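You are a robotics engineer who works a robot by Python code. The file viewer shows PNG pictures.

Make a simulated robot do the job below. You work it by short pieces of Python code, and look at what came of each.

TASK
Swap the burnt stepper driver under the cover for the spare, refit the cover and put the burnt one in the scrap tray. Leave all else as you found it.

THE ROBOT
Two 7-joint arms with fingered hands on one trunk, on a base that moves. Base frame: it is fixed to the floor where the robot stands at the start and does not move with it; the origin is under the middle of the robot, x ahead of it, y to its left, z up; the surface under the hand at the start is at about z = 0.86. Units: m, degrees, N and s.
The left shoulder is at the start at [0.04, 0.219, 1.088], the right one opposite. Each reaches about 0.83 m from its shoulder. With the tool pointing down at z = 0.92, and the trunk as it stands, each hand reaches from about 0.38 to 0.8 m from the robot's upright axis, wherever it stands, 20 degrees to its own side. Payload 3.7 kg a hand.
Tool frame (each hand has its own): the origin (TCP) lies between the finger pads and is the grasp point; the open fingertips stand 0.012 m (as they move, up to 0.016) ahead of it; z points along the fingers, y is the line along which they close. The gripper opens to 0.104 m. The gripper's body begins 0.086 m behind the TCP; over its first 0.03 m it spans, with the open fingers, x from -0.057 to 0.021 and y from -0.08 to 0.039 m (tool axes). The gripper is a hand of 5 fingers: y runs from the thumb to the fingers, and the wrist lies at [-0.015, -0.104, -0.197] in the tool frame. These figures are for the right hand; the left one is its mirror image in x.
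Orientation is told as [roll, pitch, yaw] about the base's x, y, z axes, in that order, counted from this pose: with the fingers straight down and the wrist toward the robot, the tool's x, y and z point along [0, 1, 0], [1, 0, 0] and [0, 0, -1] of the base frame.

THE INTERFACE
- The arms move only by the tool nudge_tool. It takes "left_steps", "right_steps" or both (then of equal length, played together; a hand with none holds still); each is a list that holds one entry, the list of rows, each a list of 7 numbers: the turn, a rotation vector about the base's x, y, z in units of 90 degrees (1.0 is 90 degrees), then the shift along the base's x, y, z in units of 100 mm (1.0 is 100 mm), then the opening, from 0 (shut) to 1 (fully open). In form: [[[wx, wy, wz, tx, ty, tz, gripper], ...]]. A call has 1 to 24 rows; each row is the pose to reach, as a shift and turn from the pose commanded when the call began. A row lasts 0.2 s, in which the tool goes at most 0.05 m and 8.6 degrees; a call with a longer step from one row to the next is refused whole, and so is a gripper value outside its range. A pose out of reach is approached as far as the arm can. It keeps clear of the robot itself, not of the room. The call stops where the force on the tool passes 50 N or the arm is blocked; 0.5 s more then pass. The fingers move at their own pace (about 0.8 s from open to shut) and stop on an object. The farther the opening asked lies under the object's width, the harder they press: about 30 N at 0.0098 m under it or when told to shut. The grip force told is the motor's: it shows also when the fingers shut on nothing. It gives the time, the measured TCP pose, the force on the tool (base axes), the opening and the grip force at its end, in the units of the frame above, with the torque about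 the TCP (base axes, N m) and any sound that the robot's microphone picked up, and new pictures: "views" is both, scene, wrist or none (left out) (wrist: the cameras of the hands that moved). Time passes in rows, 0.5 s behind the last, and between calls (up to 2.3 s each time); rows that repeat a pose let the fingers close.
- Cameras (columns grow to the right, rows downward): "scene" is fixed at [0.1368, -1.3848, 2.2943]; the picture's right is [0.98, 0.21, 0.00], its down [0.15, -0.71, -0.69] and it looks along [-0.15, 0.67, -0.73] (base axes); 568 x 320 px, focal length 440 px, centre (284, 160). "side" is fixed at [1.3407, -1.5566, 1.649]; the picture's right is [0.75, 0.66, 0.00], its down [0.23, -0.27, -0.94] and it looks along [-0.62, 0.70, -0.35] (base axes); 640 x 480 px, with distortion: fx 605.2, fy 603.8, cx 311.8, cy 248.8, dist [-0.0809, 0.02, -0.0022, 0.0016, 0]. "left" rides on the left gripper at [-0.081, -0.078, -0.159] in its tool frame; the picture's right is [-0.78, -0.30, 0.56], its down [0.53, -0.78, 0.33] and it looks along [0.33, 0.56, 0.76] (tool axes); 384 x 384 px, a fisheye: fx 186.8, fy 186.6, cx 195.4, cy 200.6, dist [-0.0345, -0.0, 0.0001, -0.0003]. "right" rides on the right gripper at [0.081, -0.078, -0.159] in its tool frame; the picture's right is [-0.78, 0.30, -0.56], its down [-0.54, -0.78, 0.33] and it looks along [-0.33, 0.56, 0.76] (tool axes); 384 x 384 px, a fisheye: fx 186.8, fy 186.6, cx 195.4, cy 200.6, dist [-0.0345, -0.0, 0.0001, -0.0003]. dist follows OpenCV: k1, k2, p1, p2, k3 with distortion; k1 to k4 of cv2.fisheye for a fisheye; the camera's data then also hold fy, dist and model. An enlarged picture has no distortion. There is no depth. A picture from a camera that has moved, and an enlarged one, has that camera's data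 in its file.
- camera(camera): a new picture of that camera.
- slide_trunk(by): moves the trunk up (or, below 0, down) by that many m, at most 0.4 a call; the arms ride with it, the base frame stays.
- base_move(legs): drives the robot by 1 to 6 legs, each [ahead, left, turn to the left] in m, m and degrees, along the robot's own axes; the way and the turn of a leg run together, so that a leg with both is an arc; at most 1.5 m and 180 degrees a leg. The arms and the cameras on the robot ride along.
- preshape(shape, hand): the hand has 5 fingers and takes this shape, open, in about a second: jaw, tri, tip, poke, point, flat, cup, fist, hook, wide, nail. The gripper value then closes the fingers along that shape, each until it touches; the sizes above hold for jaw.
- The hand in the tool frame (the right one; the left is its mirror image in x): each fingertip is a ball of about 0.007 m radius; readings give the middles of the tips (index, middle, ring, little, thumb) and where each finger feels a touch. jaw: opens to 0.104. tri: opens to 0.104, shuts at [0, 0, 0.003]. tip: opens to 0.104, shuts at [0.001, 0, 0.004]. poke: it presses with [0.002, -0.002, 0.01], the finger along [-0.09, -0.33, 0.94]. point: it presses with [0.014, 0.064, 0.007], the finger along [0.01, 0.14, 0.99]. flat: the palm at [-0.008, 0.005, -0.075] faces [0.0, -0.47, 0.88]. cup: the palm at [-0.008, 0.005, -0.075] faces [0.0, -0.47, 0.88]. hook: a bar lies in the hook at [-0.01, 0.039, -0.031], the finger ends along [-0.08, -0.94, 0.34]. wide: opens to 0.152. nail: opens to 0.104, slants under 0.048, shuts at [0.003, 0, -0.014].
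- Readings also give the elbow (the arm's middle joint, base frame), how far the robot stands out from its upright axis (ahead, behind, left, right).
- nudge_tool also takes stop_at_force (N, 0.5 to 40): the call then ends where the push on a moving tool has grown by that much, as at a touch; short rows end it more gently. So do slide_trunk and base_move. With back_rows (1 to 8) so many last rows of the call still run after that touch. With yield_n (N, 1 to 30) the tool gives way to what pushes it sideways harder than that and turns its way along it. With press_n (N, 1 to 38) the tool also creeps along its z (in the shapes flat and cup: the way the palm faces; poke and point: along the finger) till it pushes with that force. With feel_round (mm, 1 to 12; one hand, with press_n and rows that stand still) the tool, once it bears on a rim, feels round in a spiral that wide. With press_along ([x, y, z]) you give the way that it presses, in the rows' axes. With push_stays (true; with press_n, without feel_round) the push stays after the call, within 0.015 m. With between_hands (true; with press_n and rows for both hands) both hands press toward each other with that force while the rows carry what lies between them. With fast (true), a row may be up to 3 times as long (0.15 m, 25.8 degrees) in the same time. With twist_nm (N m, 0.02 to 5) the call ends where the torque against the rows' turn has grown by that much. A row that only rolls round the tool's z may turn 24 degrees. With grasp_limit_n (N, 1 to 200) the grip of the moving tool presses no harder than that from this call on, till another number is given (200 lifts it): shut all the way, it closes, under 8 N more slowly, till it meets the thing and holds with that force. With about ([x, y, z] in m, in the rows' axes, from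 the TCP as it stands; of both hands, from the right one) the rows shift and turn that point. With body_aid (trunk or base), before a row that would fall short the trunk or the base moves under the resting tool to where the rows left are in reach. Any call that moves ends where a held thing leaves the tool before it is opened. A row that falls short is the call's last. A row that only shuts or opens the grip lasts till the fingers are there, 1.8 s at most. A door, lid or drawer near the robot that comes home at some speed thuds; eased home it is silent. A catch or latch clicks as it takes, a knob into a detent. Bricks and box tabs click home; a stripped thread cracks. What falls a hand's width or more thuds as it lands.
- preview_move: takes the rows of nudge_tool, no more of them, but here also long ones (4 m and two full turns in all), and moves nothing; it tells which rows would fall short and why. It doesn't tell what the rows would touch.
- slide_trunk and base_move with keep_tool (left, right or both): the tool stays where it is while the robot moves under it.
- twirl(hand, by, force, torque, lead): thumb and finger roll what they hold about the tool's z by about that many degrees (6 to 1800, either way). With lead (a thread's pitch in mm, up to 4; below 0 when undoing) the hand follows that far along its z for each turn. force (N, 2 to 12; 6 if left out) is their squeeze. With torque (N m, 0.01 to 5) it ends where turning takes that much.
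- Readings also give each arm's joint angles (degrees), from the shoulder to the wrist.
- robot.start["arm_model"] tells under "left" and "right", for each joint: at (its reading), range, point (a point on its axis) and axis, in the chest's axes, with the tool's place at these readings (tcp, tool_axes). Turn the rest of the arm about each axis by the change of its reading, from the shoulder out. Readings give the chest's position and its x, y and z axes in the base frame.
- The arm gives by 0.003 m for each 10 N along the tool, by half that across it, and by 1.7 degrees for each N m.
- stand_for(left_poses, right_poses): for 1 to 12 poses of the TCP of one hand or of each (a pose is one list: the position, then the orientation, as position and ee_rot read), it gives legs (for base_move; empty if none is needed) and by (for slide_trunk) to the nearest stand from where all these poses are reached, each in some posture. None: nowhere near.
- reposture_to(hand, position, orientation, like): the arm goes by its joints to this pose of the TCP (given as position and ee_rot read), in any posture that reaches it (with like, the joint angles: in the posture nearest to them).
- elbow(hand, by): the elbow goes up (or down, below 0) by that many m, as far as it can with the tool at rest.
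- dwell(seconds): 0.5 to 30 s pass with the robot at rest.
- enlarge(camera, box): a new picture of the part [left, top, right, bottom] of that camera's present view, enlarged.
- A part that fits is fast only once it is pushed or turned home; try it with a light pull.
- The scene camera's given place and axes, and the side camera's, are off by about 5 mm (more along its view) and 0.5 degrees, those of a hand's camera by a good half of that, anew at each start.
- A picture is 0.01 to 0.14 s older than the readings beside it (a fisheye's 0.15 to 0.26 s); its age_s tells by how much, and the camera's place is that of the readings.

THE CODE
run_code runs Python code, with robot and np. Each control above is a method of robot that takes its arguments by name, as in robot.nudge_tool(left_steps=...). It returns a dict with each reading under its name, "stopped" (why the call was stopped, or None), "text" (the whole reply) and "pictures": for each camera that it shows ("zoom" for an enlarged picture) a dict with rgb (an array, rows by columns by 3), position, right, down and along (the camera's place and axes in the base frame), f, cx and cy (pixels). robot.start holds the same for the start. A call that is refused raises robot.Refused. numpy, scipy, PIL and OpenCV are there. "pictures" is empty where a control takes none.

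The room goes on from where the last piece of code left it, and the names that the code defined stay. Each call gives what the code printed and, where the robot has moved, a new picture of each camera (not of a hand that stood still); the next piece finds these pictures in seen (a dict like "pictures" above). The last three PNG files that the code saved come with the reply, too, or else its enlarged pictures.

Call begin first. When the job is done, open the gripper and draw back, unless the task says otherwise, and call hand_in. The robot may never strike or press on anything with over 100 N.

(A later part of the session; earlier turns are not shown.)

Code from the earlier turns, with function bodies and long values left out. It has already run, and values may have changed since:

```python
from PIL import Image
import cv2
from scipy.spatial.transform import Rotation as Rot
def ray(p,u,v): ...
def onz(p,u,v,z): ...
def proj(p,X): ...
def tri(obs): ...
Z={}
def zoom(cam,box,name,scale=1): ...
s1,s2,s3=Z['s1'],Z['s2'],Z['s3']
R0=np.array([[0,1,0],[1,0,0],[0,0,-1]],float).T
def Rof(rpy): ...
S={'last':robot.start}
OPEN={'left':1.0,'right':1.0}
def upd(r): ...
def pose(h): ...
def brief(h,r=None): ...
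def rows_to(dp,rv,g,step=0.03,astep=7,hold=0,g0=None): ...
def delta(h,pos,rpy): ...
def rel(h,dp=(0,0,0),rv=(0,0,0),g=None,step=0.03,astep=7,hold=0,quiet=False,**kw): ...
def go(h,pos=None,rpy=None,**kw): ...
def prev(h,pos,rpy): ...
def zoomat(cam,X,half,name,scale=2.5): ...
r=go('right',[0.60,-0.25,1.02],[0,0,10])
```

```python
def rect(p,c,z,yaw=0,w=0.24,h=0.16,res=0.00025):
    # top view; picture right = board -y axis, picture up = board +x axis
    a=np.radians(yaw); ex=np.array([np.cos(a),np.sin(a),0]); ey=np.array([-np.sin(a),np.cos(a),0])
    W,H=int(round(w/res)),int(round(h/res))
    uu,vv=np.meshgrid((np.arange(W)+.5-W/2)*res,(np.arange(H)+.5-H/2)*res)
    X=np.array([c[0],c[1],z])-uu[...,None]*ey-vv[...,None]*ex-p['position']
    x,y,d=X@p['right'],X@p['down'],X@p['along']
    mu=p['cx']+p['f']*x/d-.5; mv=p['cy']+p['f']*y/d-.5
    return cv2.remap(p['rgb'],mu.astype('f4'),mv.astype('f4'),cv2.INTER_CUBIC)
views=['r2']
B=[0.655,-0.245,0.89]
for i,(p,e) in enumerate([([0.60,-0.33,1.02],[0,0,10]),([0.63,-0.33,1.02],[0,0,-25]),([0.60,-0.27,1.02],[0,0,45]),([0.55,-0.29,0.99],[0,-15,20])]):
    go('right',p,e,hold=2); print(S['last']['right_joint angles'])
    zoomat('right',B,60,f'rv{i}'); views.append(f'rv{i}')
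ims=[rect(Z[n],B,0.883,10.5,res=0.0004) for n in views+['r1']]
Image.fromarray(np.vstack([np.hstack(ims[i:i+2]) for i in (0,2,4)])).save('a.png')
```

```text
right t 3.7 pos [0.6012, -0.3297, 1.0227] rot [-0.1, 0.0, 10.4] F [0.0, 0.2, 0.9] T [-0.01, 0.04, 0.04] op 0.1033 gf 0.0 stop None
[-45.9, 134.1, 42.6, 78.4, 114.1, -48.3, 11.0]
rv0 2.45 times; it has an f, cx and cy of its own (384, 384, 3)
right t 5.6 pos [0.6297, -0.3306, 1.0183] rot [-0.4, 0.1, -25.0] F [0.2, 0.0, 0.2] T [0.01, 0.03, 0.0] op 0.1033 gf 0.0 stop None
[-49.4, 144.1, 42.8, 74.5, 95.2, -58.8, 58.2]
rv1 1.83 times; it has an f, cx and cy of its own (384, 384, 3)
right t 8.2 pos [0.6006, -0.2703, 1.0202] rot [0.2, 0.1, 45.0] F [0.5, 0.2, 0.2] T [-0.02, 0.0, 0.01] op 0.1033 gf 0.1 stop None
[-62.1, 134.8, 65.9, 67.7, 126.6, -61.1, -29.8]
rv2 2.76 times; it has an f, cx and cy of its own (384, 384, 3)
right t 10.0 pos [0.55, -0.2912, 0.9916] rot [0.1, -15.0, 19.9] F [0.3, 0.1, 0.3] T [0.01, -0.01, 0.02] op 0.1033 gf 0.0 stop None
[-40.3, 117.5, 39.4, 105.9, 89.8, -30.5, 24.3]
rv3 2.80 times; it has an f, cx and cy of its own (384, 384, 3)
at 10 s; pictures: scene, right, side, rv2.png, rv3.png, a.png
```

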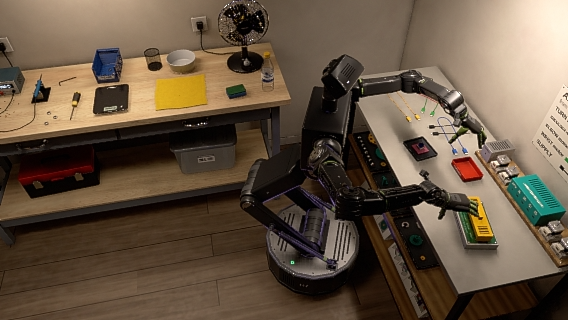

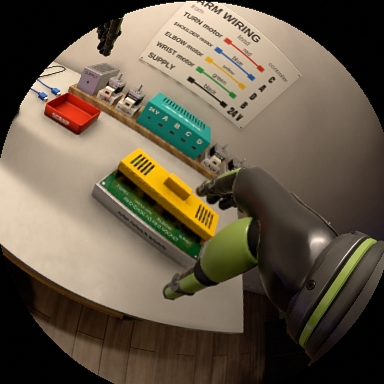

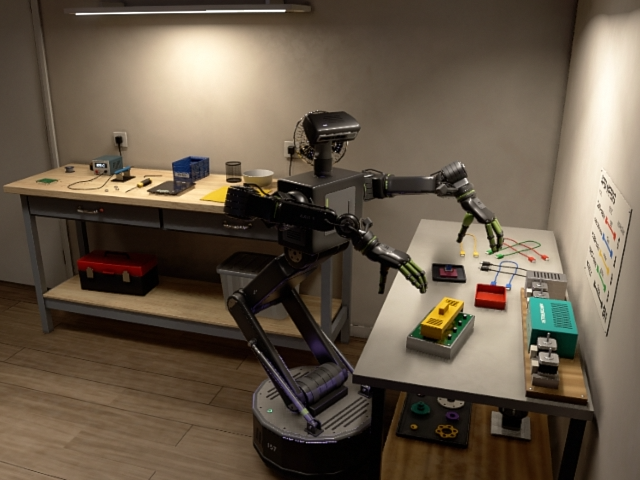

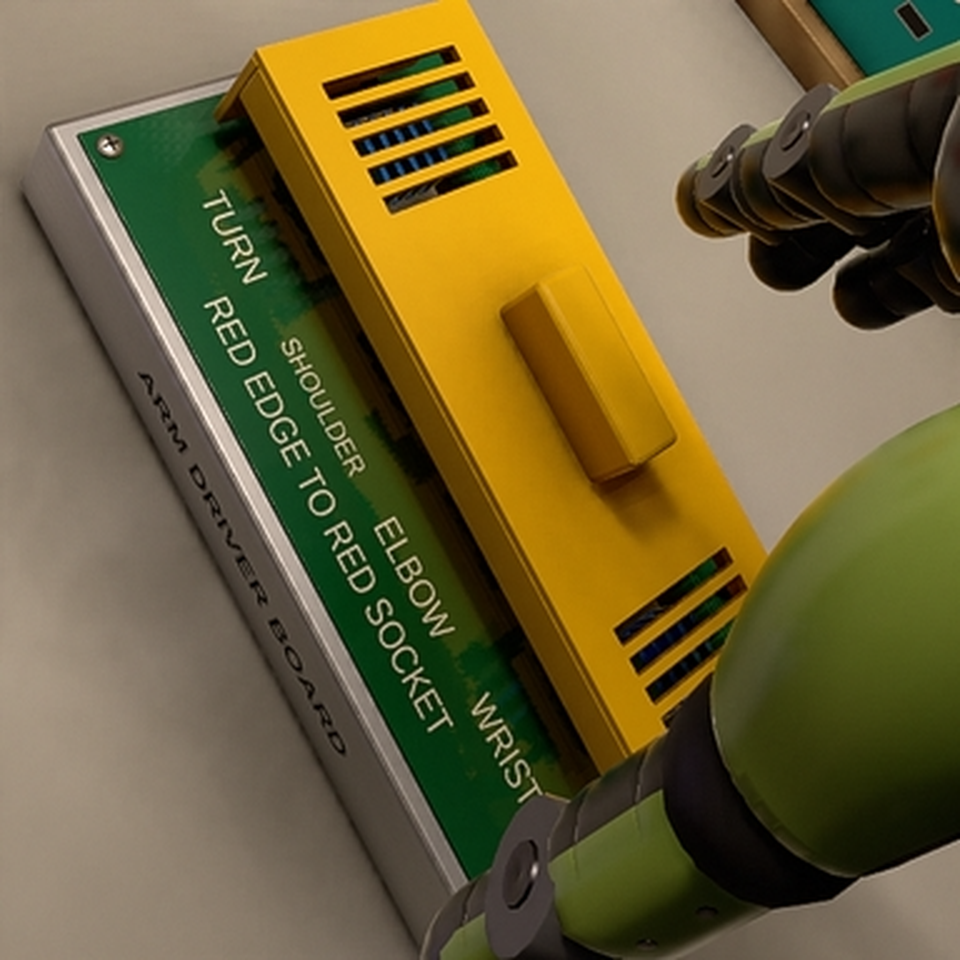

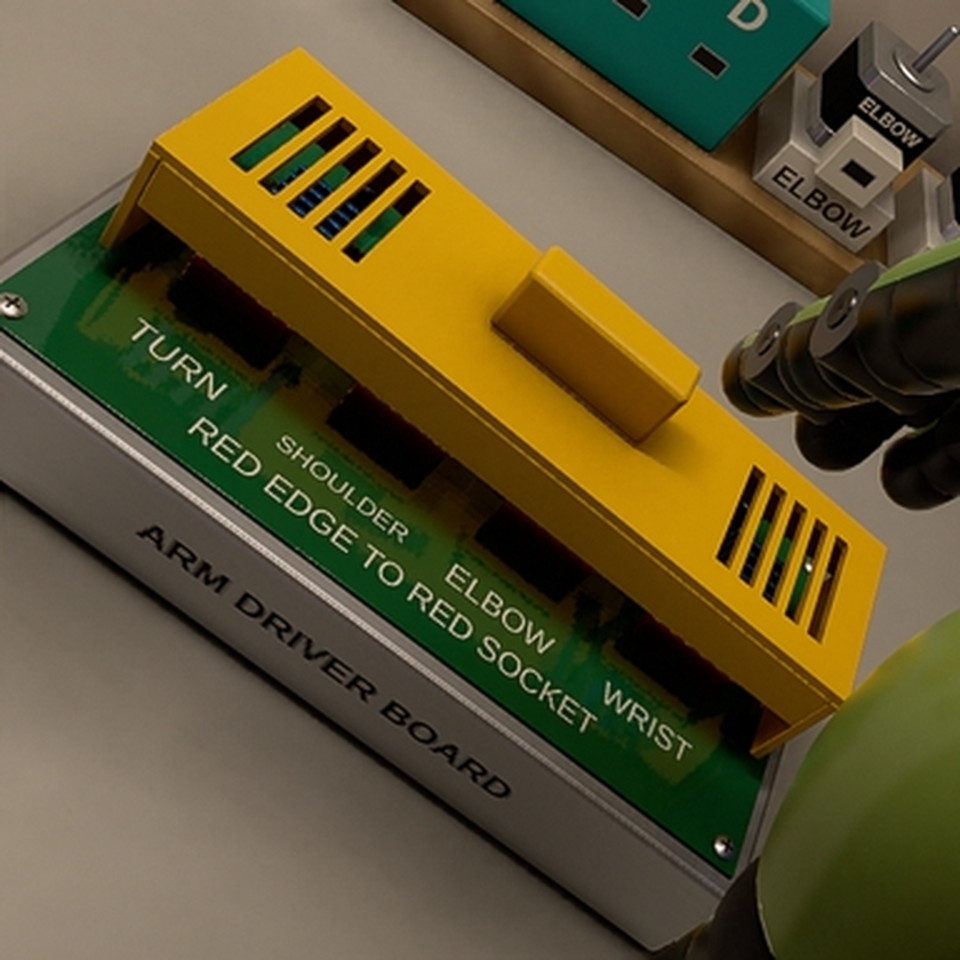

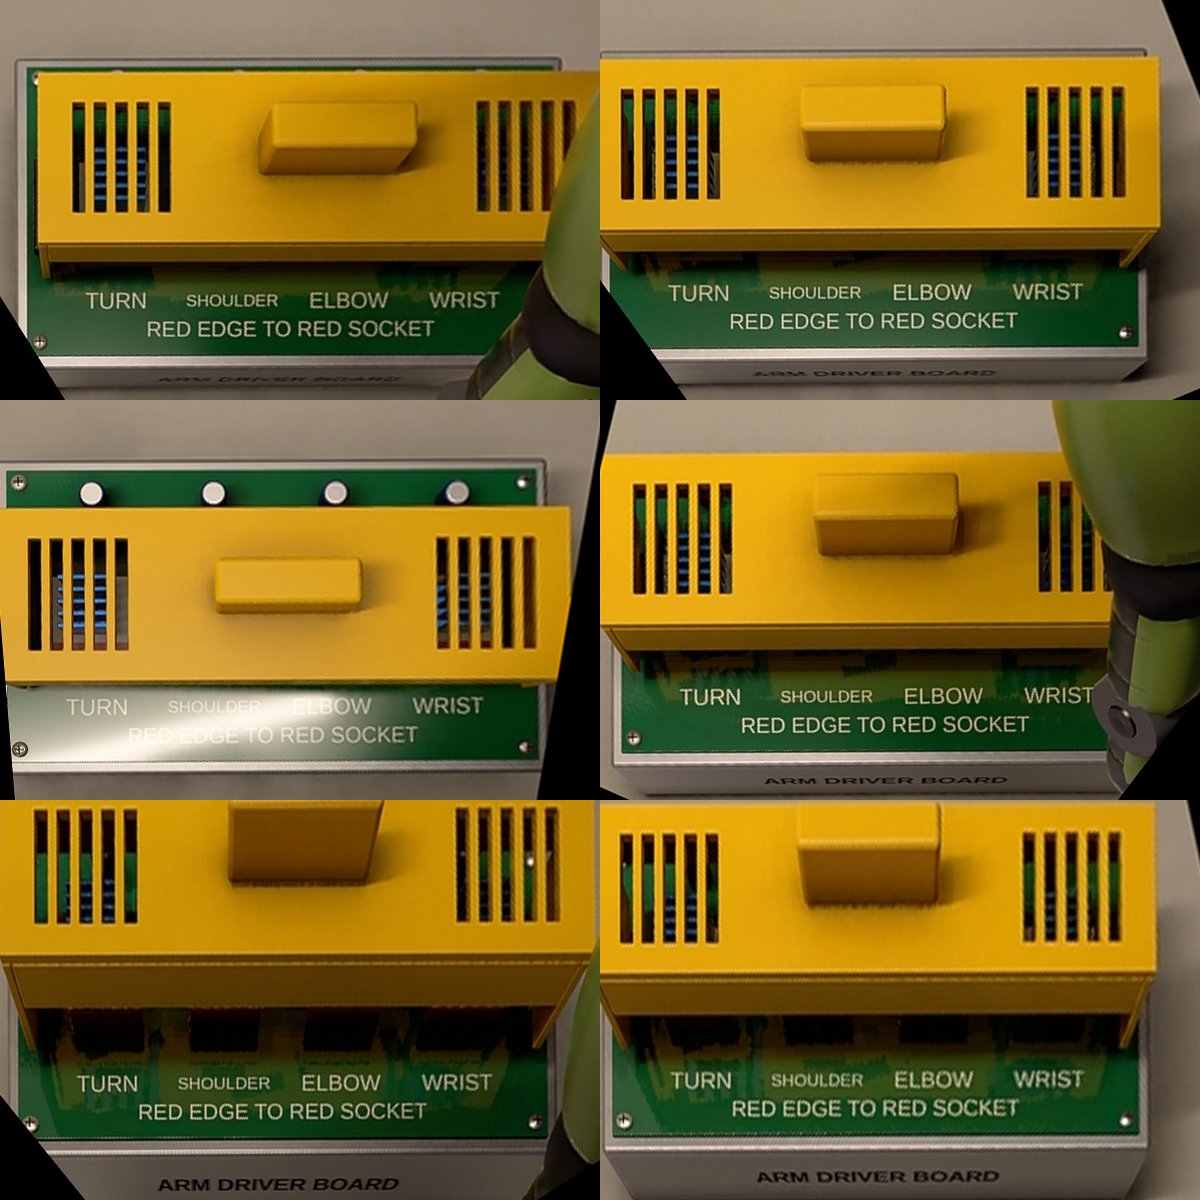

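```python
from scipy.optimize import least_squares
Z['r1']['tool']={h:(np.array(robot.start[h+'_position']),np.array(robot.start[h+'_ee_rot'])) for h in ('left','right')}
views=['r2','rv0','rv1','rv2','rv3','r1']
def axes(yaw):
    a=np.radians(yaw); return np.array([np.cos(a),np.sin(a),0]),np.array([-np.sin(a),np.cos(a),0])
def rect2w(c,z,yaw,w,h,res,u,v):
    ex,ey=axes(yaw); W,H=int(round(w/res)),int(round(h/res))
    return np.array([c[0],c[1],z])-(u-W/2)*res*ey-(v-H/2)*res*ex
MC={'right':np.zeros(6),'left':np.zeros(6)}
def corr(p,m,n=None):
    # m: shift (3, camera axes), rotation vector (3, camera axes)
    C=np.array([p['right'],p['down'],p['along']]).T
    U,_,Vt=np.linalg.svd(C); C=U@Vt
    pos=p['position']+C@m[:3]; C2=C@Rot.from_rotvec(m[3:]).as_matrix()
    if n is not None:
        pos=pos+n[:3]; C2=Rot.from_rotvec(n[3:]).as_matrix()@C2
    q=dict(p); q['position']=pos; q['right'],q['down'],q['along']=C2.T; return q
def gray(im): return cv2.cvtColor(im,cv2.COLOR_RGB2GRAY).astype('f4')
def hp(im,s=8):
    g=gray(im); return cv2.GaussianBlur(g,(0,0),0.8)-cv2.GaussianBlur(g,(0,0),s)
def match(pref,p,X,w,h,search=0.012,res=0.0002,yaw=10.5):
    T=hp(rect(pref,X,X[2],yaw,w,h,res)); I=hp(rect(p,X,X[2],yaw,w+2*search,h+2*search,res))
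    M=cv2.matchTemplate(I,T,cv2.TM_CCOEFF_NORMED); _,mx,_,(u,v)=cv2.minMaxLoc(M)
    du=dv=0
    if 0<u<M.shape[1]-1 and 0<v<M.shape[0]-1:
        du=0.5*(M[v,u-1]-M[v,u+1])/(M[v,u-1]-2*M[v,u]+M[v,u+1]); dv=0.5*(M[v-1,u]-M[v+1,u])/(M[v-1,u]-2*M[v,u]+M[v+1,u])
    Y=rect2w(X,X[2],yaw,w+2*search,h+2*search,res,u+du+T.shape[1]/2,v+dv+T.shape[0]/2)
    return proj(p,Y),mx
def BA(obs,P0,cam,verbose=True):
    names=sorted(P0); vs=sorted({o[0] for o in obs})
    def unpack(x): return x[:6],{n:x[6+3*i:9+3*i] for i,n in enumerate(names)},{v:x[6+3*len(names)+6*i:12+3*len(names)+6*i] for i,v in enumerate(vs)}
    def f(x):
        m,P,N=unpack(x); cams={v:corr(Z[v],m,N[v]) for v in vs}
        r=[(proj(cams[v],P[n])-uv)/0.3 for v,n,uv in obs]
        r+=[m[:3]/0.003,m[3:]/np.radians(0.3)]
        for v in vs: r+=[N[v][:3]/0.0003,N[v][3:]/np.radians(0.08)]
        return np.concatenate(r)
    x0=np.concatenate([MC[cam]]+[P0[n] for n in names]+[np.zeros(6*len(vs))])
    s=least_squares(f,x0,loss='soft_l1',x_scale=0.001)
    m,P,N=unpack(s.x); cov=np.linalg.inv(s.jac.T@s.jac); sd=np.sqrt(np.diag(cov))
    if verbose:
        print('mount mm',m[:3]*1000,'deg',np.degrees(m[3:]),'sd',sd[:3]*1000,np.degrees(sd[3:6]))
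        print('rms px',np.sqrt(np.mean((f(s.x)[:2*len(obs)]*0.3)**2)))
        for i,n in enumerate(names): print(n,P[n],sd[6+3*i:9+3*i]*1000)
        for v in vs: print(v,N[v][:3]*1000,np.degrees(N[v][3:]))
    return m,P,N
ref=Z['rv0']
def t1(u,v,z):
    X=rect2w(B,0.883,10.5,0.24,0.16,0.0004,u,v); uv=proj(ref,X); return onz(ref,*uv,z)
feat={'TURN':(t1(99,293,0.892),0.03,0.011),'SHO':(t1(215,293,0.892),0.04,0.011),'ELB':(t1(332,293,0.892),0.035,0.011),'WRI':(t1(447,292,0.892),0.032,0.011),
 'RED':(t1(185,322,0.892),0.046,0.011),'SOC':(t1(375,322,0.892),0.04,0.011),
 'slitL':(t1(70,143,0.932),0.04,0.045),'slitR':(t1(476,142,0.932),0.04,0.045)}
obs=[]
for n,(X,w,h) in feat.items():
    for v in views:
        uv,sc=match(ref,Z[v],X,w,h)
        print(n,v,uv,round(sc,2))
        if sc>0.7: obs.append((v,n,uv))
m,P,N=BA(obs,{n:f[0] for n,f in feat.items()},'right')
```

```text
TURN r2 [ 74.0691 183.0822] 0.96
TURN rv0 [ 66.7838 175.6763] 1.0
TURN rv1 [ 97.7083 252.9679] 0.95
TURN rv2 [93.5482 95.0115] 0.97
TURN rv3 [ 71.026  144.0164] 0.95
TURN r1 [145.3838 204.1969] 0.95
SHO r2 [141.6764 218.1866] 0.95
SHO rv0 [144.6976 218.5943] 1.0
SHO rv1 [197.1499 234.3444] 0.73
SHO rv2 [128.9524 162.5587] 0.95
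SHO rv3 [137.217  195.5951] 0.96
SHO r1 [207.5964 235.6974] 0.88
ELB r2 [202.9806 250.0276] 0.96
ELB rv0 [214.897 257.264] 1.0
ELB rv1 [275.4721 219.6326] 0.7
ELB rv2 [165.1275 231.5442] 0.96
ELB rv3 [199.873  244.3919] 0.97
ELB r1 [262.9668 263.697 ] 0.91
WRI r2 [257.706  277.8393] 0.96
WRI rv0 [277.1914 290.9218] 1.0
WRI rv1 [337.0598 207.625 ] 0.94
WRI rv2 [201.6593 299.8071] 0.94
WRI rv3 [258.0106 289.0548] 0.97
WRI r1 [311.5702 287.9044] 0.92
RED r2 [116.0319 225.9614] 0.97
RED rv0 [113.0306 223.2442] 1.0
RED rv1 [173.9236 257.8535] 0.77
RED rv2 [102.6296 152.6618] 0.97
RED rv3 [109.8886 194.4907] 0.96
RED r1 [186.2167 238.0365] 0.93
SOC r2 [217.9211 277.172 ] 0.96
SOC rv0 [230.0518 285.7792] 1.0
SOC rv1 [301.4816 230.6341] 0.96
SOC rv2 [162.6799 267.6446] 0.96
SOC rv3 [214.8406 275.1911] 0.96
SOC r1 [277.7591 283.1175] 0.9
slitL r2 [122.4218 111.7612] 0.93
slitL rv0 [113.5712  96.7134] 1.0
slitL rv1 [ 83.4656 177.5121] 0.91
slitL rv2 [169.5635  50.2391] 0.94
slitL rv3 [134.9593  69.9887] 0.91
slitL r1 [171.4186 135.3295] 0.93
slitR r2 [305.9719 221.0205] 0.87
slitR rv0 [325.1751 229.2534] 1.0
slitR rv1 [348.6603 152.5799] 0.95
slitR rv2 [276.5331 249.265 ] 0.75
slitR rv3 [314.6016 220.4664] 0.88
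slitR r1 [340.3648 234.5834] 0.94
mount mm [-0.1502 -0.3487  3.2259] deg [ 0.553   0.3956 -0.3129] sd [1.8242 1.2559 2.0236] [0.2013 0.2248 0.2101]
rms px 1.2246788402973843
ELB [ 0.6175 -0.2663  0.8997] [0.7286 0.7749 2.5831]
RED [ 0.5963 -0.2141  0.8995] [0.7528 0.8394 2.5485]
SHO [ 0.6092 -0.2231  0.8995] [0.7585 0.8355 2.5702]
SOC [ 0.6099 -0.2842  0.8997] [0.7025 0.747  2.5684]
TURN [ 0.6009 -0.1804  0.8994] [0.827  0.9293 2.5704]
WRI [ 0.6261 -0.3086  0.8998] [0.7438 0.7574 2.6082]
slitL [ 0.6345 -0.1734  0.938 ] [0.886  0.9895 2.5654]
slitR [ 0.6597 -0.3023  0.9387] [0.8179 0.8231 2.5815]
r1 [ 0.0122  0.0845 -0.0203] [ 0.0528  0.0077 -0.0037]
r2 [-0.0808  0.2837 -0.0229] [0.057  0.0268 0.0934]
rv0 [-0.3811 -0.4285  0.0665] [-0.1502  0.2005 -0.0555]
rv1 [ 0.1267 -0.0087 -0.6461] [ 0.0122 -0.0337 -0.0199]
rv2 [0.1221 0.0476 0.0278] [ 0.0193 -0.0667  0.0169]
rv3 [ 0.0739 -0.083   0.3316] [-0.0361 -0.171  -0.0074]
at 10 s; pictures: none, as the robot has not moved
```

```python
for v,n,uv in obs:
    e=proj(corr(Z[v],m,N[v]),P[n])-uv
    if np.linalg.norm(e)>0.6: print(v,n,e)
obs=[]
refc=corr(ref,m,N['rv0'])
for n,(X,w,h) in feat.items():
    for v in views:
        uv,sc=match(refc,corr(Z[v],m,N[v]),P[n],w,h,search=0.003)
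        if sc>0.85: obs.append((v,n,uv))
m,P,N=BA(obs,P,'right')
for v,n,uv in obs:
    e=proj(corr(Z[v],m,N[v]),P[n])-uv
    if np.linalg.norm(e)>0.5: print(v,n,e)
for v in views: print(v,Z[v]['age_s'],Z[v]['f'],Z[v]['cx'],Z[v]['cy'])
```

```text
rv2 slitR [ 5.7761 10.4855]
mount mm [ 0.6644 -0.3626  3.2026] deg [ 0.5426  0.3339 -0.2627] sd [1.8196 1.267  2.0705] [0.2014 0.2216 0.2062]
rms px 0.06921930302790831
ELB [ 0.6175 -0.2666  0.9003] [0.738  0.7502 2.6529]
RED [ 0.5964 -0.2144  0.9002] [0.7574 0.8106 2.6007]
SHO [ 0.6092 -0.2234  0.9002] [0.7654 0.8085 2.6334]
SOC [ 0.6098 -0.2845  0.9004] [0.6957 0.7211 2.629 ]
TURN [ 0.601  -0.1807  0.9002] [0.8207 0.8991 2.6228]
WRI [ 0.626  -0.3089  0.9005] [0.7372 0.735  2.6721]
slitL [ 0.6346 -0.1738  0.9387] [0.8803 0.963  2.6156]
slitR [ 0.6597 -0.3027  0.9391] [0.8075 0.8048 2.6451]
r1 [ 0.02    0.0983 -0.0163] [ 0.0644  0.0029 -0.003 ]
r2 [-0.1064  0.2846  0.0303] [0.0448 0.0221 0.0847]
rv0 [-0.4773 -0.4565  0.0858] [-0.1455  0.1953 -0.0564]
rv1 [ 0.1474 -0.0223 -0.5777] [ 0.0081 -0.0365 -0.0108]
rv2 [ 0.1767  0.0488 -0.0737] [ 0.0067 -0.0455  0.0239]
rv3 [ 0.0505 -0.0774  0.4066] [-0.0233 -0.1927 -0.0191]
r2 0.174 465.5 282.8 128.6
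rv0 0.193 458.0 397.0 214.7
rv1 0.19 341.7 450.0 109.7
rv2 0.179 515.8 269.0 104.5
rv3 0.2 522.8 287.3 176.4
r1 0.185 392.8 405.6 362.2
at 10 s; pictures: none, as the robot has not moved
```

```python
MC['right']=m.copy(); NV=dict(N)
def cam(n,h='right'): return corr(Z[n],MC[h],NV.get(n))
YAW=11.03
CC=(P['slitL']+P['slitR'])/2; print(CC)
def grid(im,w,h,res,step=0.01):
    im=im.copy(); H,W=im.shape[:2]; ov=im.copy()
    for k in range(-int(w/2/step),int(w/2/step)+1):
        u=int(W/2+k*step/res); cv2.line(ov,(u,0),(u,H),(0,255,255) if k else (255,0,255),1)
    for k in range(-int(h/2/step),int(h/2/step)+1):
        v=int(H/2+k*step/res); cv2.line(ov,(0,v),(W,v),(0,255,255) if k else (255,0,255),1)
    return cv2.addWeighted(im,0.7,ov,0.3,0)
ims=[grid(rect(cam(n),CC,z,YAW,0.24,0.075,0.0002),0.24,0.075,0.0002) for n,z in [('rv1',CC[2]),('rv0',CC[2]),('rv3',CC[2])]]
Image.fromarray(np.vstack(ims)).save('a.png')
ims=[grid(rect(cam(n),CC,CC[2]+0.018,YAW,0.08,0.05,0.0002),0.08,0.05,0.0002) for n in views]
Image.fromarray(np.vstack([np.hstack(ims[:3]),np.hstack(ims[3:])])).save('b.png')
```

```text
[ 0.6472 -0.2383  0.9389]
at 10 s; pictures: a.png, b.png
```

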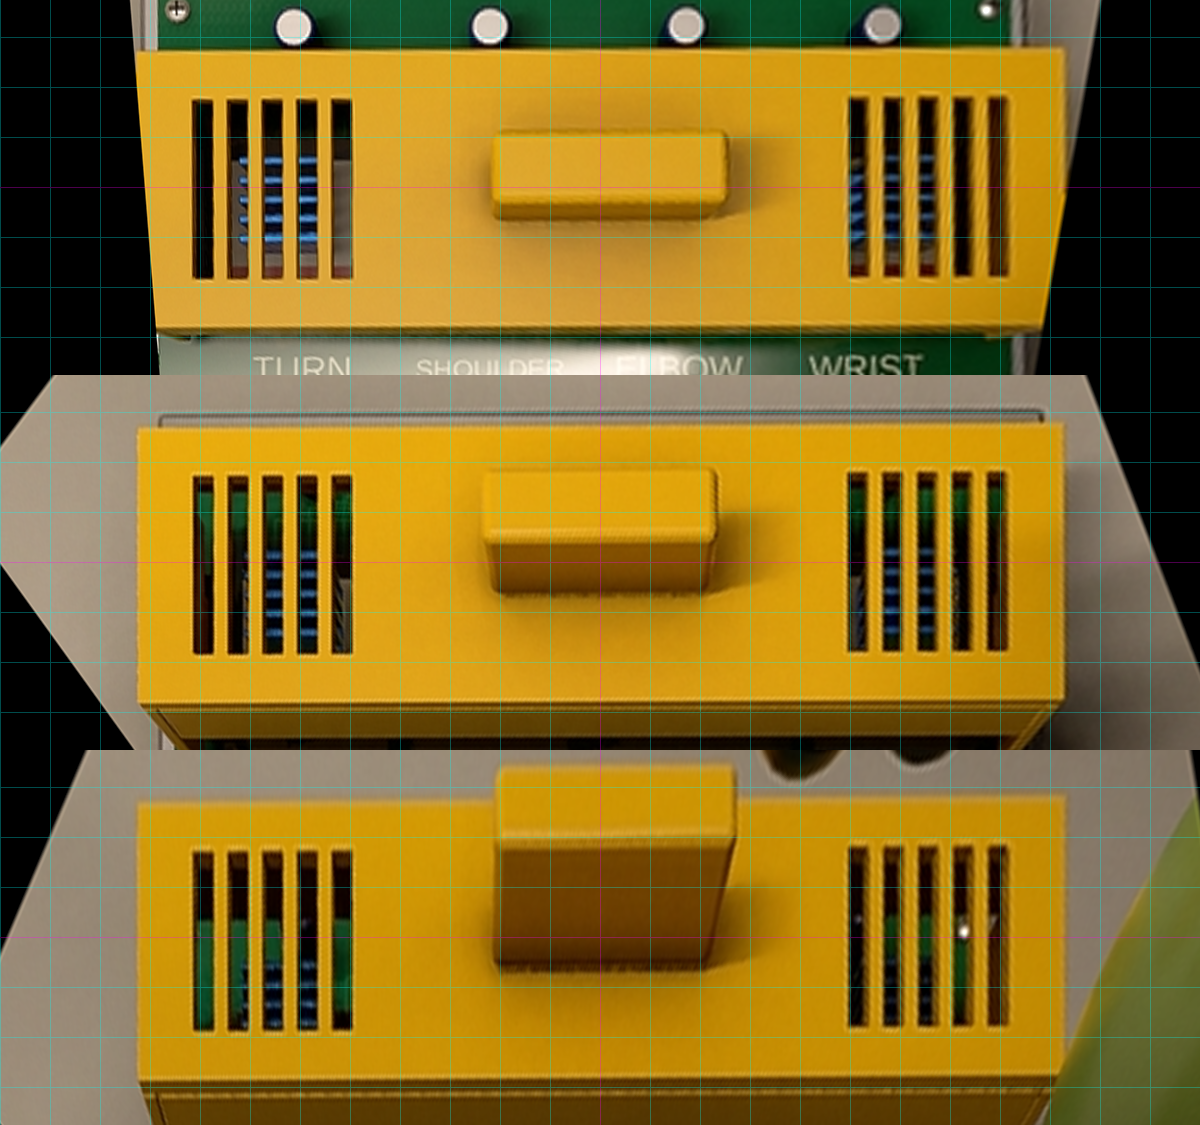

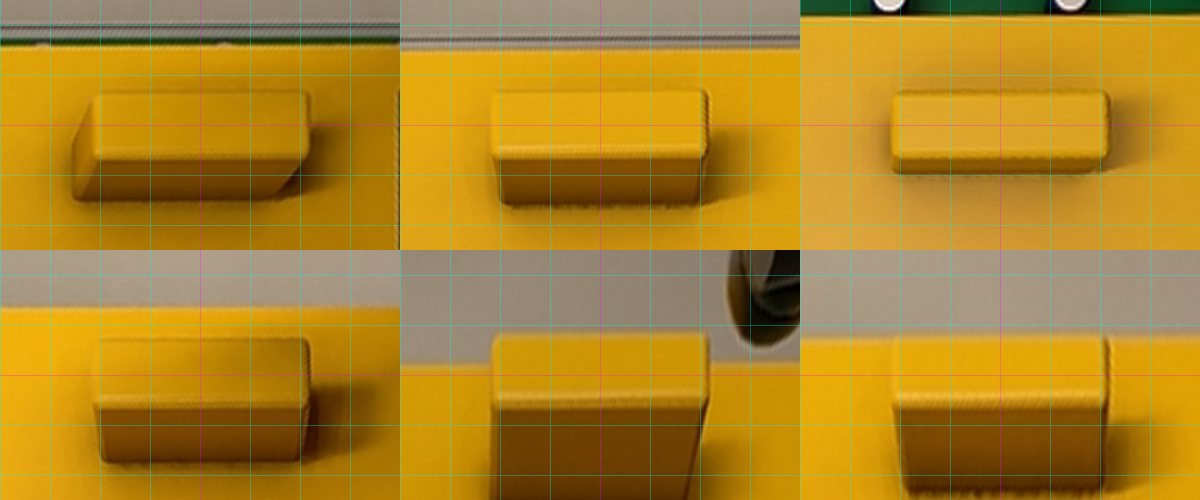

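```python
YAW=11.3; EX,EY=axes(YAW)
go('right',[CC[0],CC[1],1.01],[0,0,YAW])
r=upd(robot.preshape(shape='tri',hand='right'))
r=go('right',[CC[0],CC[1],0.985],[0,0,YAW],g=0.0,hold=5,grasp_limit_n=5); print(r['right_fingertips'],r['right_joint angles'])
r=go('right',[CC[0],CC[1],0.978],[0,0,YAW],hold=2)
zoomat('right',[CC[0],CC[1],0.96],35,'t0')
r=rel('right',[0,0,-0.018],step=0.001,stop_at_force=2.5); print(r['text'])
zoom('side',[420,280,470,330],'s5',1.5)
```

```text
right t 11.3 pos [0.6455, -0.2367, 1.0063] rot [-0.2, -0.1, 11.4] F [0.3, 0.2, -0.4] T [-0.04, -0.02, 0.01] op 0.1033 gf 0.0 stop None
right t 13.9 pos [0.6464, -0.2388, 0.9859] rot [-0.1, -0.1, 11.4] F [-0.3, 0.9, 0.6] T [-0.01, -0.02, 0.0] op 0.0542 gf 0.0 stop None
[[0.0084, 0.0326, 0.0045], [-0.0092, 0.036, 0.0038], [-0.0254, -0.0068, -0.056], [-0.0352, -0.0087, -0.0618], [-0.0005, -0.0344, 0.0032]] [-57.3, 145.8, 49.5, 72.5, 109.3, -44.8, 20.5]
right t 15.1 pos [0.6482, -0.2393, 0.9783] rot [-0.1, -0.1, 11.4] F [-0.1, 0.2, 0.0] T [-0.05, -0.03, 0.02] op 0.0234 gf 0.0 stop None
t0 5.04 times; it has an f, cx and cy of its own (384, 384, 3)
right t 19.1 pos [0.6493, -0.2382, 0.9674] rot [-0.1, -0.1, 11.4] F [0.4, -0.1, 1.7] T [0.0, -0.03, -0.04] op 0.0 gf 5.0 stop stopped in row 14 (right hand): the force on the tool changed by as much as was asked; the commanded pose now lies on the row's line, as far along as the tool got
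clock: 19.1
left_position: [0.5914, 0.0454, 1.0377]
left_ee_rot: [0.1, 0.1, -0.1]
left_contact_force: [0.6, -0.2, 0.3]
left_torque: [-0.01, 0.02, 0.04]
left_opening: 0.1036
left_gripper_force: 0.1
left_shape: jaw
left_fingertips: [[-0.0057, 0.0579, 0.0036], [0.0108, 0.0596, 0.004], [0.0284, 0.0599, -0.0001], [0.044, 0.0569, -0.0185], [-0.0002, -0.0595, 0.0025]]
left_joint angles: [97.2, 17.8, -72.5, 79.9, -119.1, 91.8, -122.8]
left_elbow: [0.3446, 0.2996, 1.1352]
right_position: [0.6493, -0.2382, 0.9674]
right_ee_rot: [-0.1, -0.1, 11.4]
right_contact_force: [0.4, -0.1, 1.7]
right_torque: [0.0, -0.03, -0.04]
right_opening: 0.0
right_gripper_force: 5.0
right_shape: tri
right_fingertips: [[0.0084, 0.0018, 0.0039], [-0.0074, 0.0016, 0.0034], [-0.0248, -0.0049, -0.0636], [-0.0377, -0.0064, -0.0686], [-0.0005, -0.0058, 0.0017]]
right_joint angles: [-58.9, 146.0, 48.8, 72.8, 108.3, -42.7, 21.5]
right_elbow: [0.2774, -0.3845, 1.2186]
right joints allow a turn about the tool's z of: [20.0, -30.0]
trunk travel left (down, up): [-0.326, 0.146]
robot x, y, heading: [0.0011, 0.0013, 0.0]
stands out: [0.696, 0.386, 0.371, 0.463]
chest position: [0.003, -0.0015, 1.0873]
chest axes: [[1.0, 0.0, -0.0027], [0.0, 1.0, 0.0007], [0.0027, -0.0007, 1.0]]
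stopped in row 14 (right hand): the force on the tool changed by as much as was asked; the commanded pose now lies on the row's line, as far along as the tool got
s5 9.47 times; it has an f, cx and cy of its own (480, 640, 3)
at 19 s; pictures: scene, right, side, t0.png, s5.png
```

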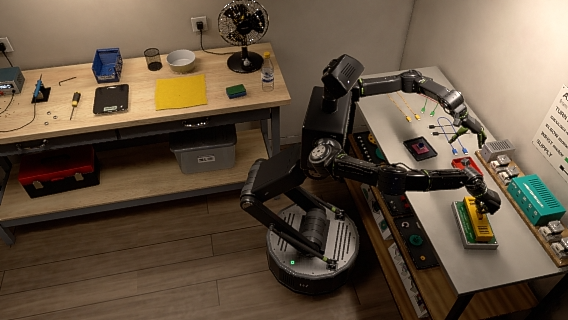

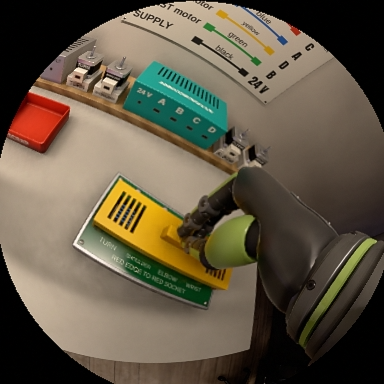

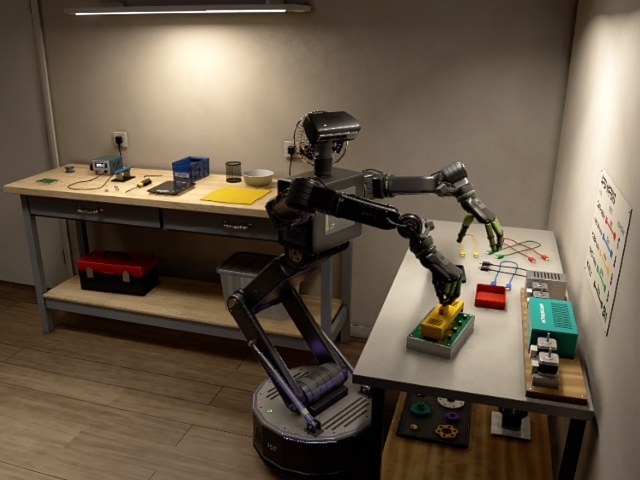

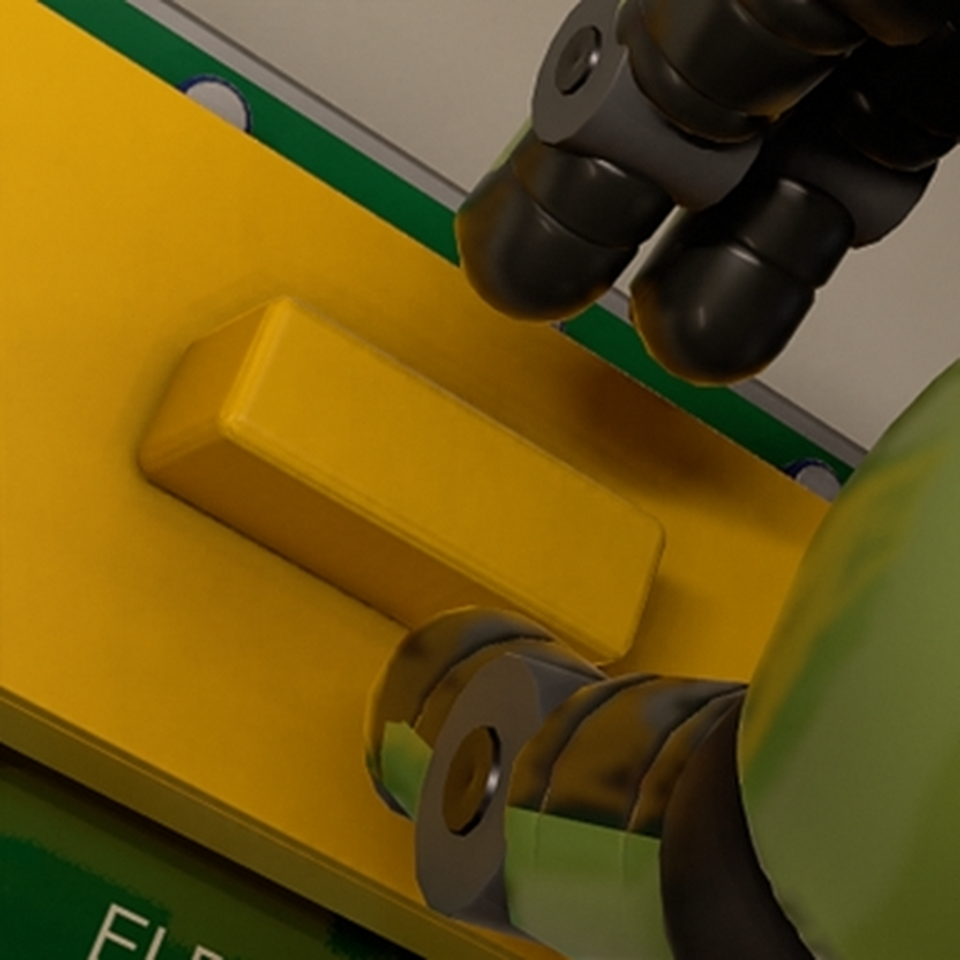

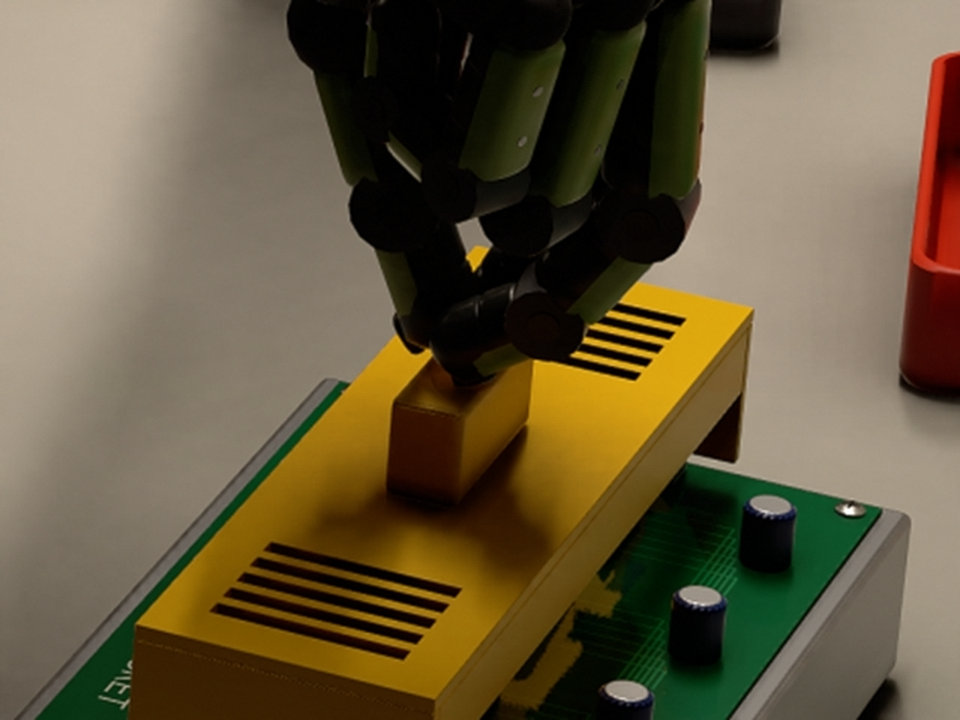

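```python
rel('right',[0,0,0.06],g=0.4,grasp_limit_n=200)
AM=robot.start['arm_model']
def fk(h,q,full=False):
    a=AM[h]; R=np.eye(3); t=np.zeros(3); pts=[]
    for i in range(7):
        ax=np.array(a['axis'][i]); ax=ax/np.linalg.norm(ax); p=np.array(a['point'][i])
        pts.append(R@p+t)
        Ri=Rot.from_rotvec(ax*np.radians(q[i]-a['at'][i])).as_matrix()
        t=R@(p-Ri@p)+t; R=R@Ri
    T=np.array(a['tool_axes']).T
    return (R@np.array(a['tcp'])+t,R@T,pts) if full else (R@np.array(a['tcp'])+t,R@T)
def ik(h,pos,rpy,chest,n=12,seed=None):
    rg=np.array(AM[h]['range']); mid=rg.mean(1); hw=(rg[:,1]-rg[:,0])/2
    Rt=Rof(rpy); pt=np.array(pos)-chest; out=[]; rs=np.random.RandomState(0)
    def f(q):
        p,R=fk(h,q); return np.concatenate([(p-pt)*1000,Rot.from_matrix(R@Rt.T).as_rotvec(degrees=True)*3,((q-mid)/hw)**3*0.5])
    for k in range(n):
        q0=np.clip(seed,rg[:,0]+1,rg[:,1]-1) if (seed is not None and k==0) else mid+hw*rs.uniform(-.8,.8,7)
        s=least_squares(f,q0,bounds=(rg[:,0],rg[:,1]),max_nfev=60)
        if np.linalg.norm(s.fun[:6])<1: out.append((round(float(np.min(hw-abs(s.x-mid)))),np.round(s.x),np.round(fk(h,s.x,True)[2][3]+chest,2)))
    return sorted(out,key=lambda o:-o[0])
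ch=np.array(S['last']['chest position'])
print(fk('right',S['last']['right_joint angles'])[0]+ch)
for dz in (0,0.12):
    print(dz)
    for o in ik('right',[CC[0],CC[1],0.95],[0,0,11],ch+[0,0,dz],n=8): print(o)
```

```text
right t 20.0 pos [0.6481, -0.2382, 1.0277] rot [0.2, 0.4, 11.0] F [0.0, -0.3, 0.8] T [0.0, 0.01, -0.03] op 0.0358 gf 0.0 stop None
[ 0.6463 -0.2384  1.0307]
0
(47, array([ 88.,  40., -75.,  74.,  71., -68.,  23.]), array([ 0.3 , -0.41,  1.08]))
(45, array([ 85.,  40., -70.,  74.,  68., -70.,  22.]), array([ 0.3 , -0.41,  1.07]))
(16, array([  94.,   41.,  -86.,   74., -103.,   63., -156.]), array([ 0.29, -0.41,  1.11]))
(16, array([ 61.,   7.,   1.,  74.,  12., -99., -11.]), array([ 0.33, -0.26,  0.95]))
(16, array([  95.,   41.,  -87.,   74., -103.,   63., -156.]), array([ 0.29, -0.41,  1.11]))
(3, array([ 73., -20.,  46.,  74., 147.,  93., 138.]), array([ 0.33, -0.12,  1.01]))
(2, array([120., -21., 134.,  74.,  87.,  50., 116.]), array([ 0.31, -0.12,  1.23]))
(0, array([  61.,    9.,   -2.,   74., -164.,   98.,  172.]), array([ 0.33, -0.27,  0.96]))
0.12
(55, array([ 70.,  39., -68.,  74.,  59., -60.,  23.]), array([ 0.29, -0.41,  1.13]))
(55, array([ 70.,  39., -67.,  74.,  59., -60.,  23.]), array([ 0.29, -0.41,  1.13]))
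(19, array([  79.,   41.,  -83.,   74., -114.,   54., -153.]), array([ 0.29, -0.41,  1.16]))
(19, array([ 49.,  -4.,  17.,  74.,  -2., -87., -24.]), array([ 0.29, -0.2 ,  1.02]))
(18, array([  76.,   41.,  -77.,   74., -116.,   56., -154.]), array([ 0.29, -0.41,  1.15]))
(4, array([108., -19., 136.,  74., 101.,  42., 102.]), array([ 0.33, -0.13,  1.29]))
(1, array([ 61., -22.,  50.,  74., 152.,  81., 134.]), array([ 0.31, -0.12,  1.07]))
at 20 s; pictures: scene, right, side
```

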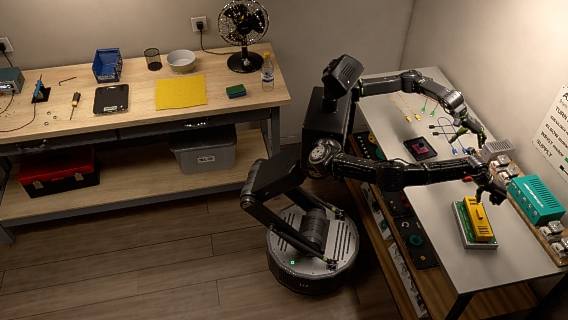

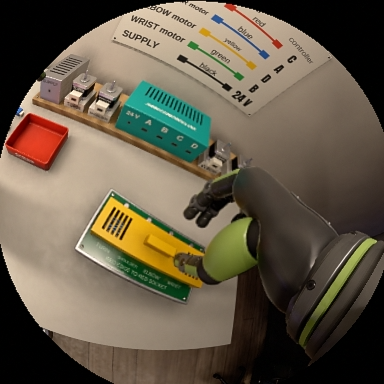

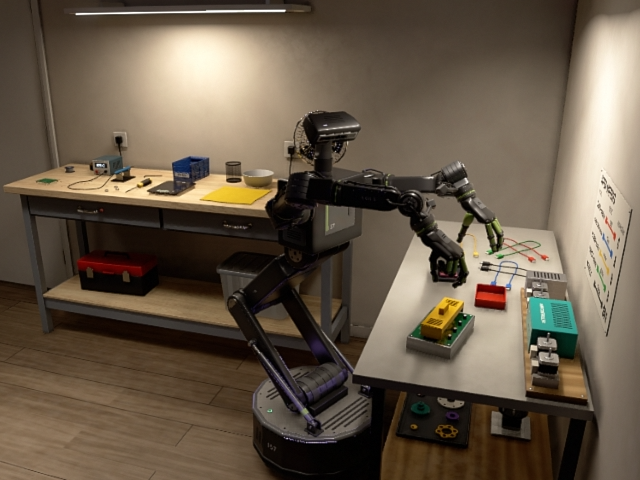

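```python
r=upd(robot.slide_trunk(by=0.10)); brief('right'); brief('left')
go('right',[0.58,-0.36,1.17],[0,0,11])
ch=np.array(S['last']['chest position'])
sol=ik('right',[0.58,-0.36,1.17],[0,0,11],ch,n=1,seed=[80,45,-70,80,60,-70,23]); print(sol, S['last']['right_joint angles'])
try:
    r=upd(robot.reposture_to(hand='right',position=[0.58,-0.36,1.17],orientation=[0,0,11],like=[float(x) for x in sol[0][1]])); print(r['text'])
except robot.Refused as e: print(e)
```

```text
right t 21.7 pos [0.6488, -0.2391, 1.1271] rot [0.3, 0.3, 11.2] F [-0.1, 0.0, -1.1] T [0.02, 0.02, -0.01] op 0.0392 gf 0.0 stop None
left t 21.7 pos [0.5912, 0.0453, 1.137] rot [0.1, 0.2, 0.0] F [0.1, 0.0, 0.3] T [-0.01, 0.01, -0.04] op 0.1036 gf 0.2 stop None
right t 23.2 pos [0.5804, -0.3599, 1.1696] rot [-0.1, 0.0, 11.1] F [-0.3, 0.8, -0.8] T [-0.04, 0.01, -0.04] op 0.0393 gf 0.0 stop None
[(33, array([ 99.,  55., -69.,  76.,  82., -82.,   9.]), array([ 0.23, -0.47,  1.23]))] [-44.7, 127.8, 52.2, 76.8, 110.7, -59.6, 6.8]
clock: 28.4
left_position: [0.5901, 0.0442, 1.1378]
left_ee_rot: [0.1, 0.1, 0.0]
left_contact_force: [0.2, -0.1, 0.9]
left_torque: [-0.01, 0.0, -0.03]
left_opening: 0.1036
left_gripper_force: 0.0
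left_shape: jaw
left_fingertips: [[-0.0057, 0.0579, 0.0036], [0.0108, 0.0596, 0.004], [0.0284, 0.0599, -0.0001], [0.044, 0.0569, -0.0185], [-0.0002, -0.0595, 0.0025]]
left_joint angles: [96.6, 17.9, -72.1, 80.4, -119.7, 92.0, -122.7]
left_elbow: [0.3477, 0.3001, 1.2359]
right_position: [0.5809, -0.3601, 1.1698]
right_ee_rot: [0.1, 0.2, 10.9]
right_contact_force: [-0.3, -0.1, 0.6]
right_torque: [0.03, 0.0, 0.0]
right_opening: 0.0393
right_gripper_force: 0.1
right_shape: tri
right_fingertips: [[0.0096, 0.0275, 0.0039], [-0.0085, 0.0269, 0.0047], [-0.0261, -0.0065, -0.055], [-0.0355, -0.0085, -0.0615], [-0.0004, -0.029, 0.0024]]
right_joint angles: [96.6, 55.0, -65.1, 76.9, 80.0, -84.0, 9.4]
right_elbow: [0.2358, -0.471, 1.2258]
trunk travel left (down, up): [-0.426, 0.046]
robot x, y, heading: [0.0011, 0.0013, 0.0]
stands out: [0.667, 0.323, 0.371, 0.541]
chest position: [0.0034, -0.0011, 1.192]
chest axes: [[1.0, 0.0, -0.0032], [0.0, 1.0, 0.0014], [0.0032, -0.0014, 1.0]]
at 28 s; pictures: scene, right, left, side
```

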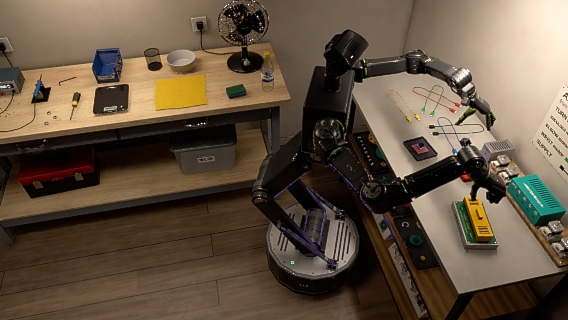

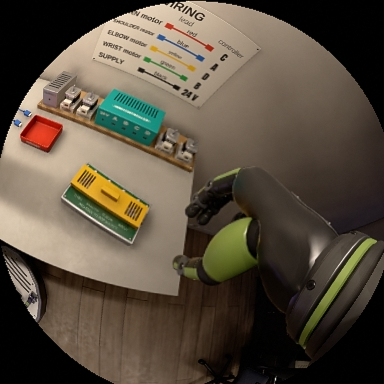

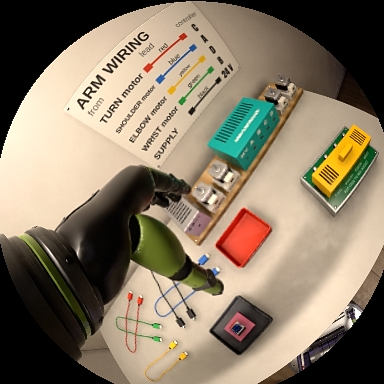

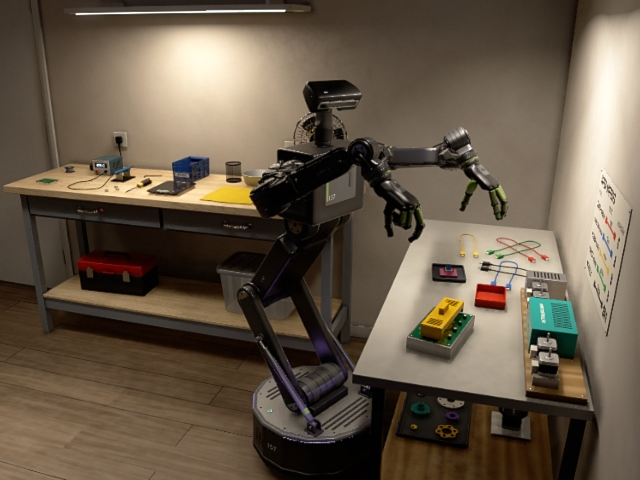

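```python
go('right',[CC[0],CC[1],1.0],[0,0,YAW],g=0.33)
go('right',[CC[0],CC[1],0.975],[0,0,YAW],hold=2)
zoomat('right',[CC[0],CC[1],0.945],70,'t1')
r=go('right',[CC[0],CC[1],0.9520],[0,0,YAW],step=0.004,hold=2,stop_at_force=4); print(r['right_fingertips'],r['right_joint angles'])
zoomat('right',[CC[0],CC[1],0.945],35,'t2')
zoom('side',[410,280,480,345],'s5',1.5)
```

```text
right t 30.6 pos [0.6479, -0.2379, 0.9975] rot [0.0, -0.1, 11.3] F [0.9, 1.2, -0.3] T [-0.01, 0.01, 0.02] op 0.0352 gf 0.1 stop None
right t 31.5 pos [0.6468, -0.238, 0.9762] rot [0.0, -0.1, 11.3] F [0.2, 0.2, -0.6] T [0.01, 0.01, -0.03] op 0.0352 gf 0.1 stop None
t1 2.21 times; it has an f, cx and cy of its own (384, 384, 3)
right t 33.4 pos [0.6458, -0.2395, 0.9531] rot [0.0, -0.1, 11.4] F [-0.3, 0.6, 0.6] T [0.02, -0.01, 0.04] op 0.0352 gf 0.2 stop None
[[0.0086, 0.0239, 0.0045], [-0.0089, 0.0235, 0.0039], [-0.0261, -0.0065, -0.055], [-0.0354, -0.0085, -0.0605], [0.0, -0.0252, 0.003]] [74.3, 41.0, -71.8, 75.5, 62.2, -59.8, 24.1]
t2 5.11 times; it has an f, cx and cy of its own (384, 384, 3)
s5 7.28 times; it has an f, cx and cy of its own (480, 640, 3)
at 33 s; pictures: scene, right, side, t1.png, t2.png, s5.png
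```

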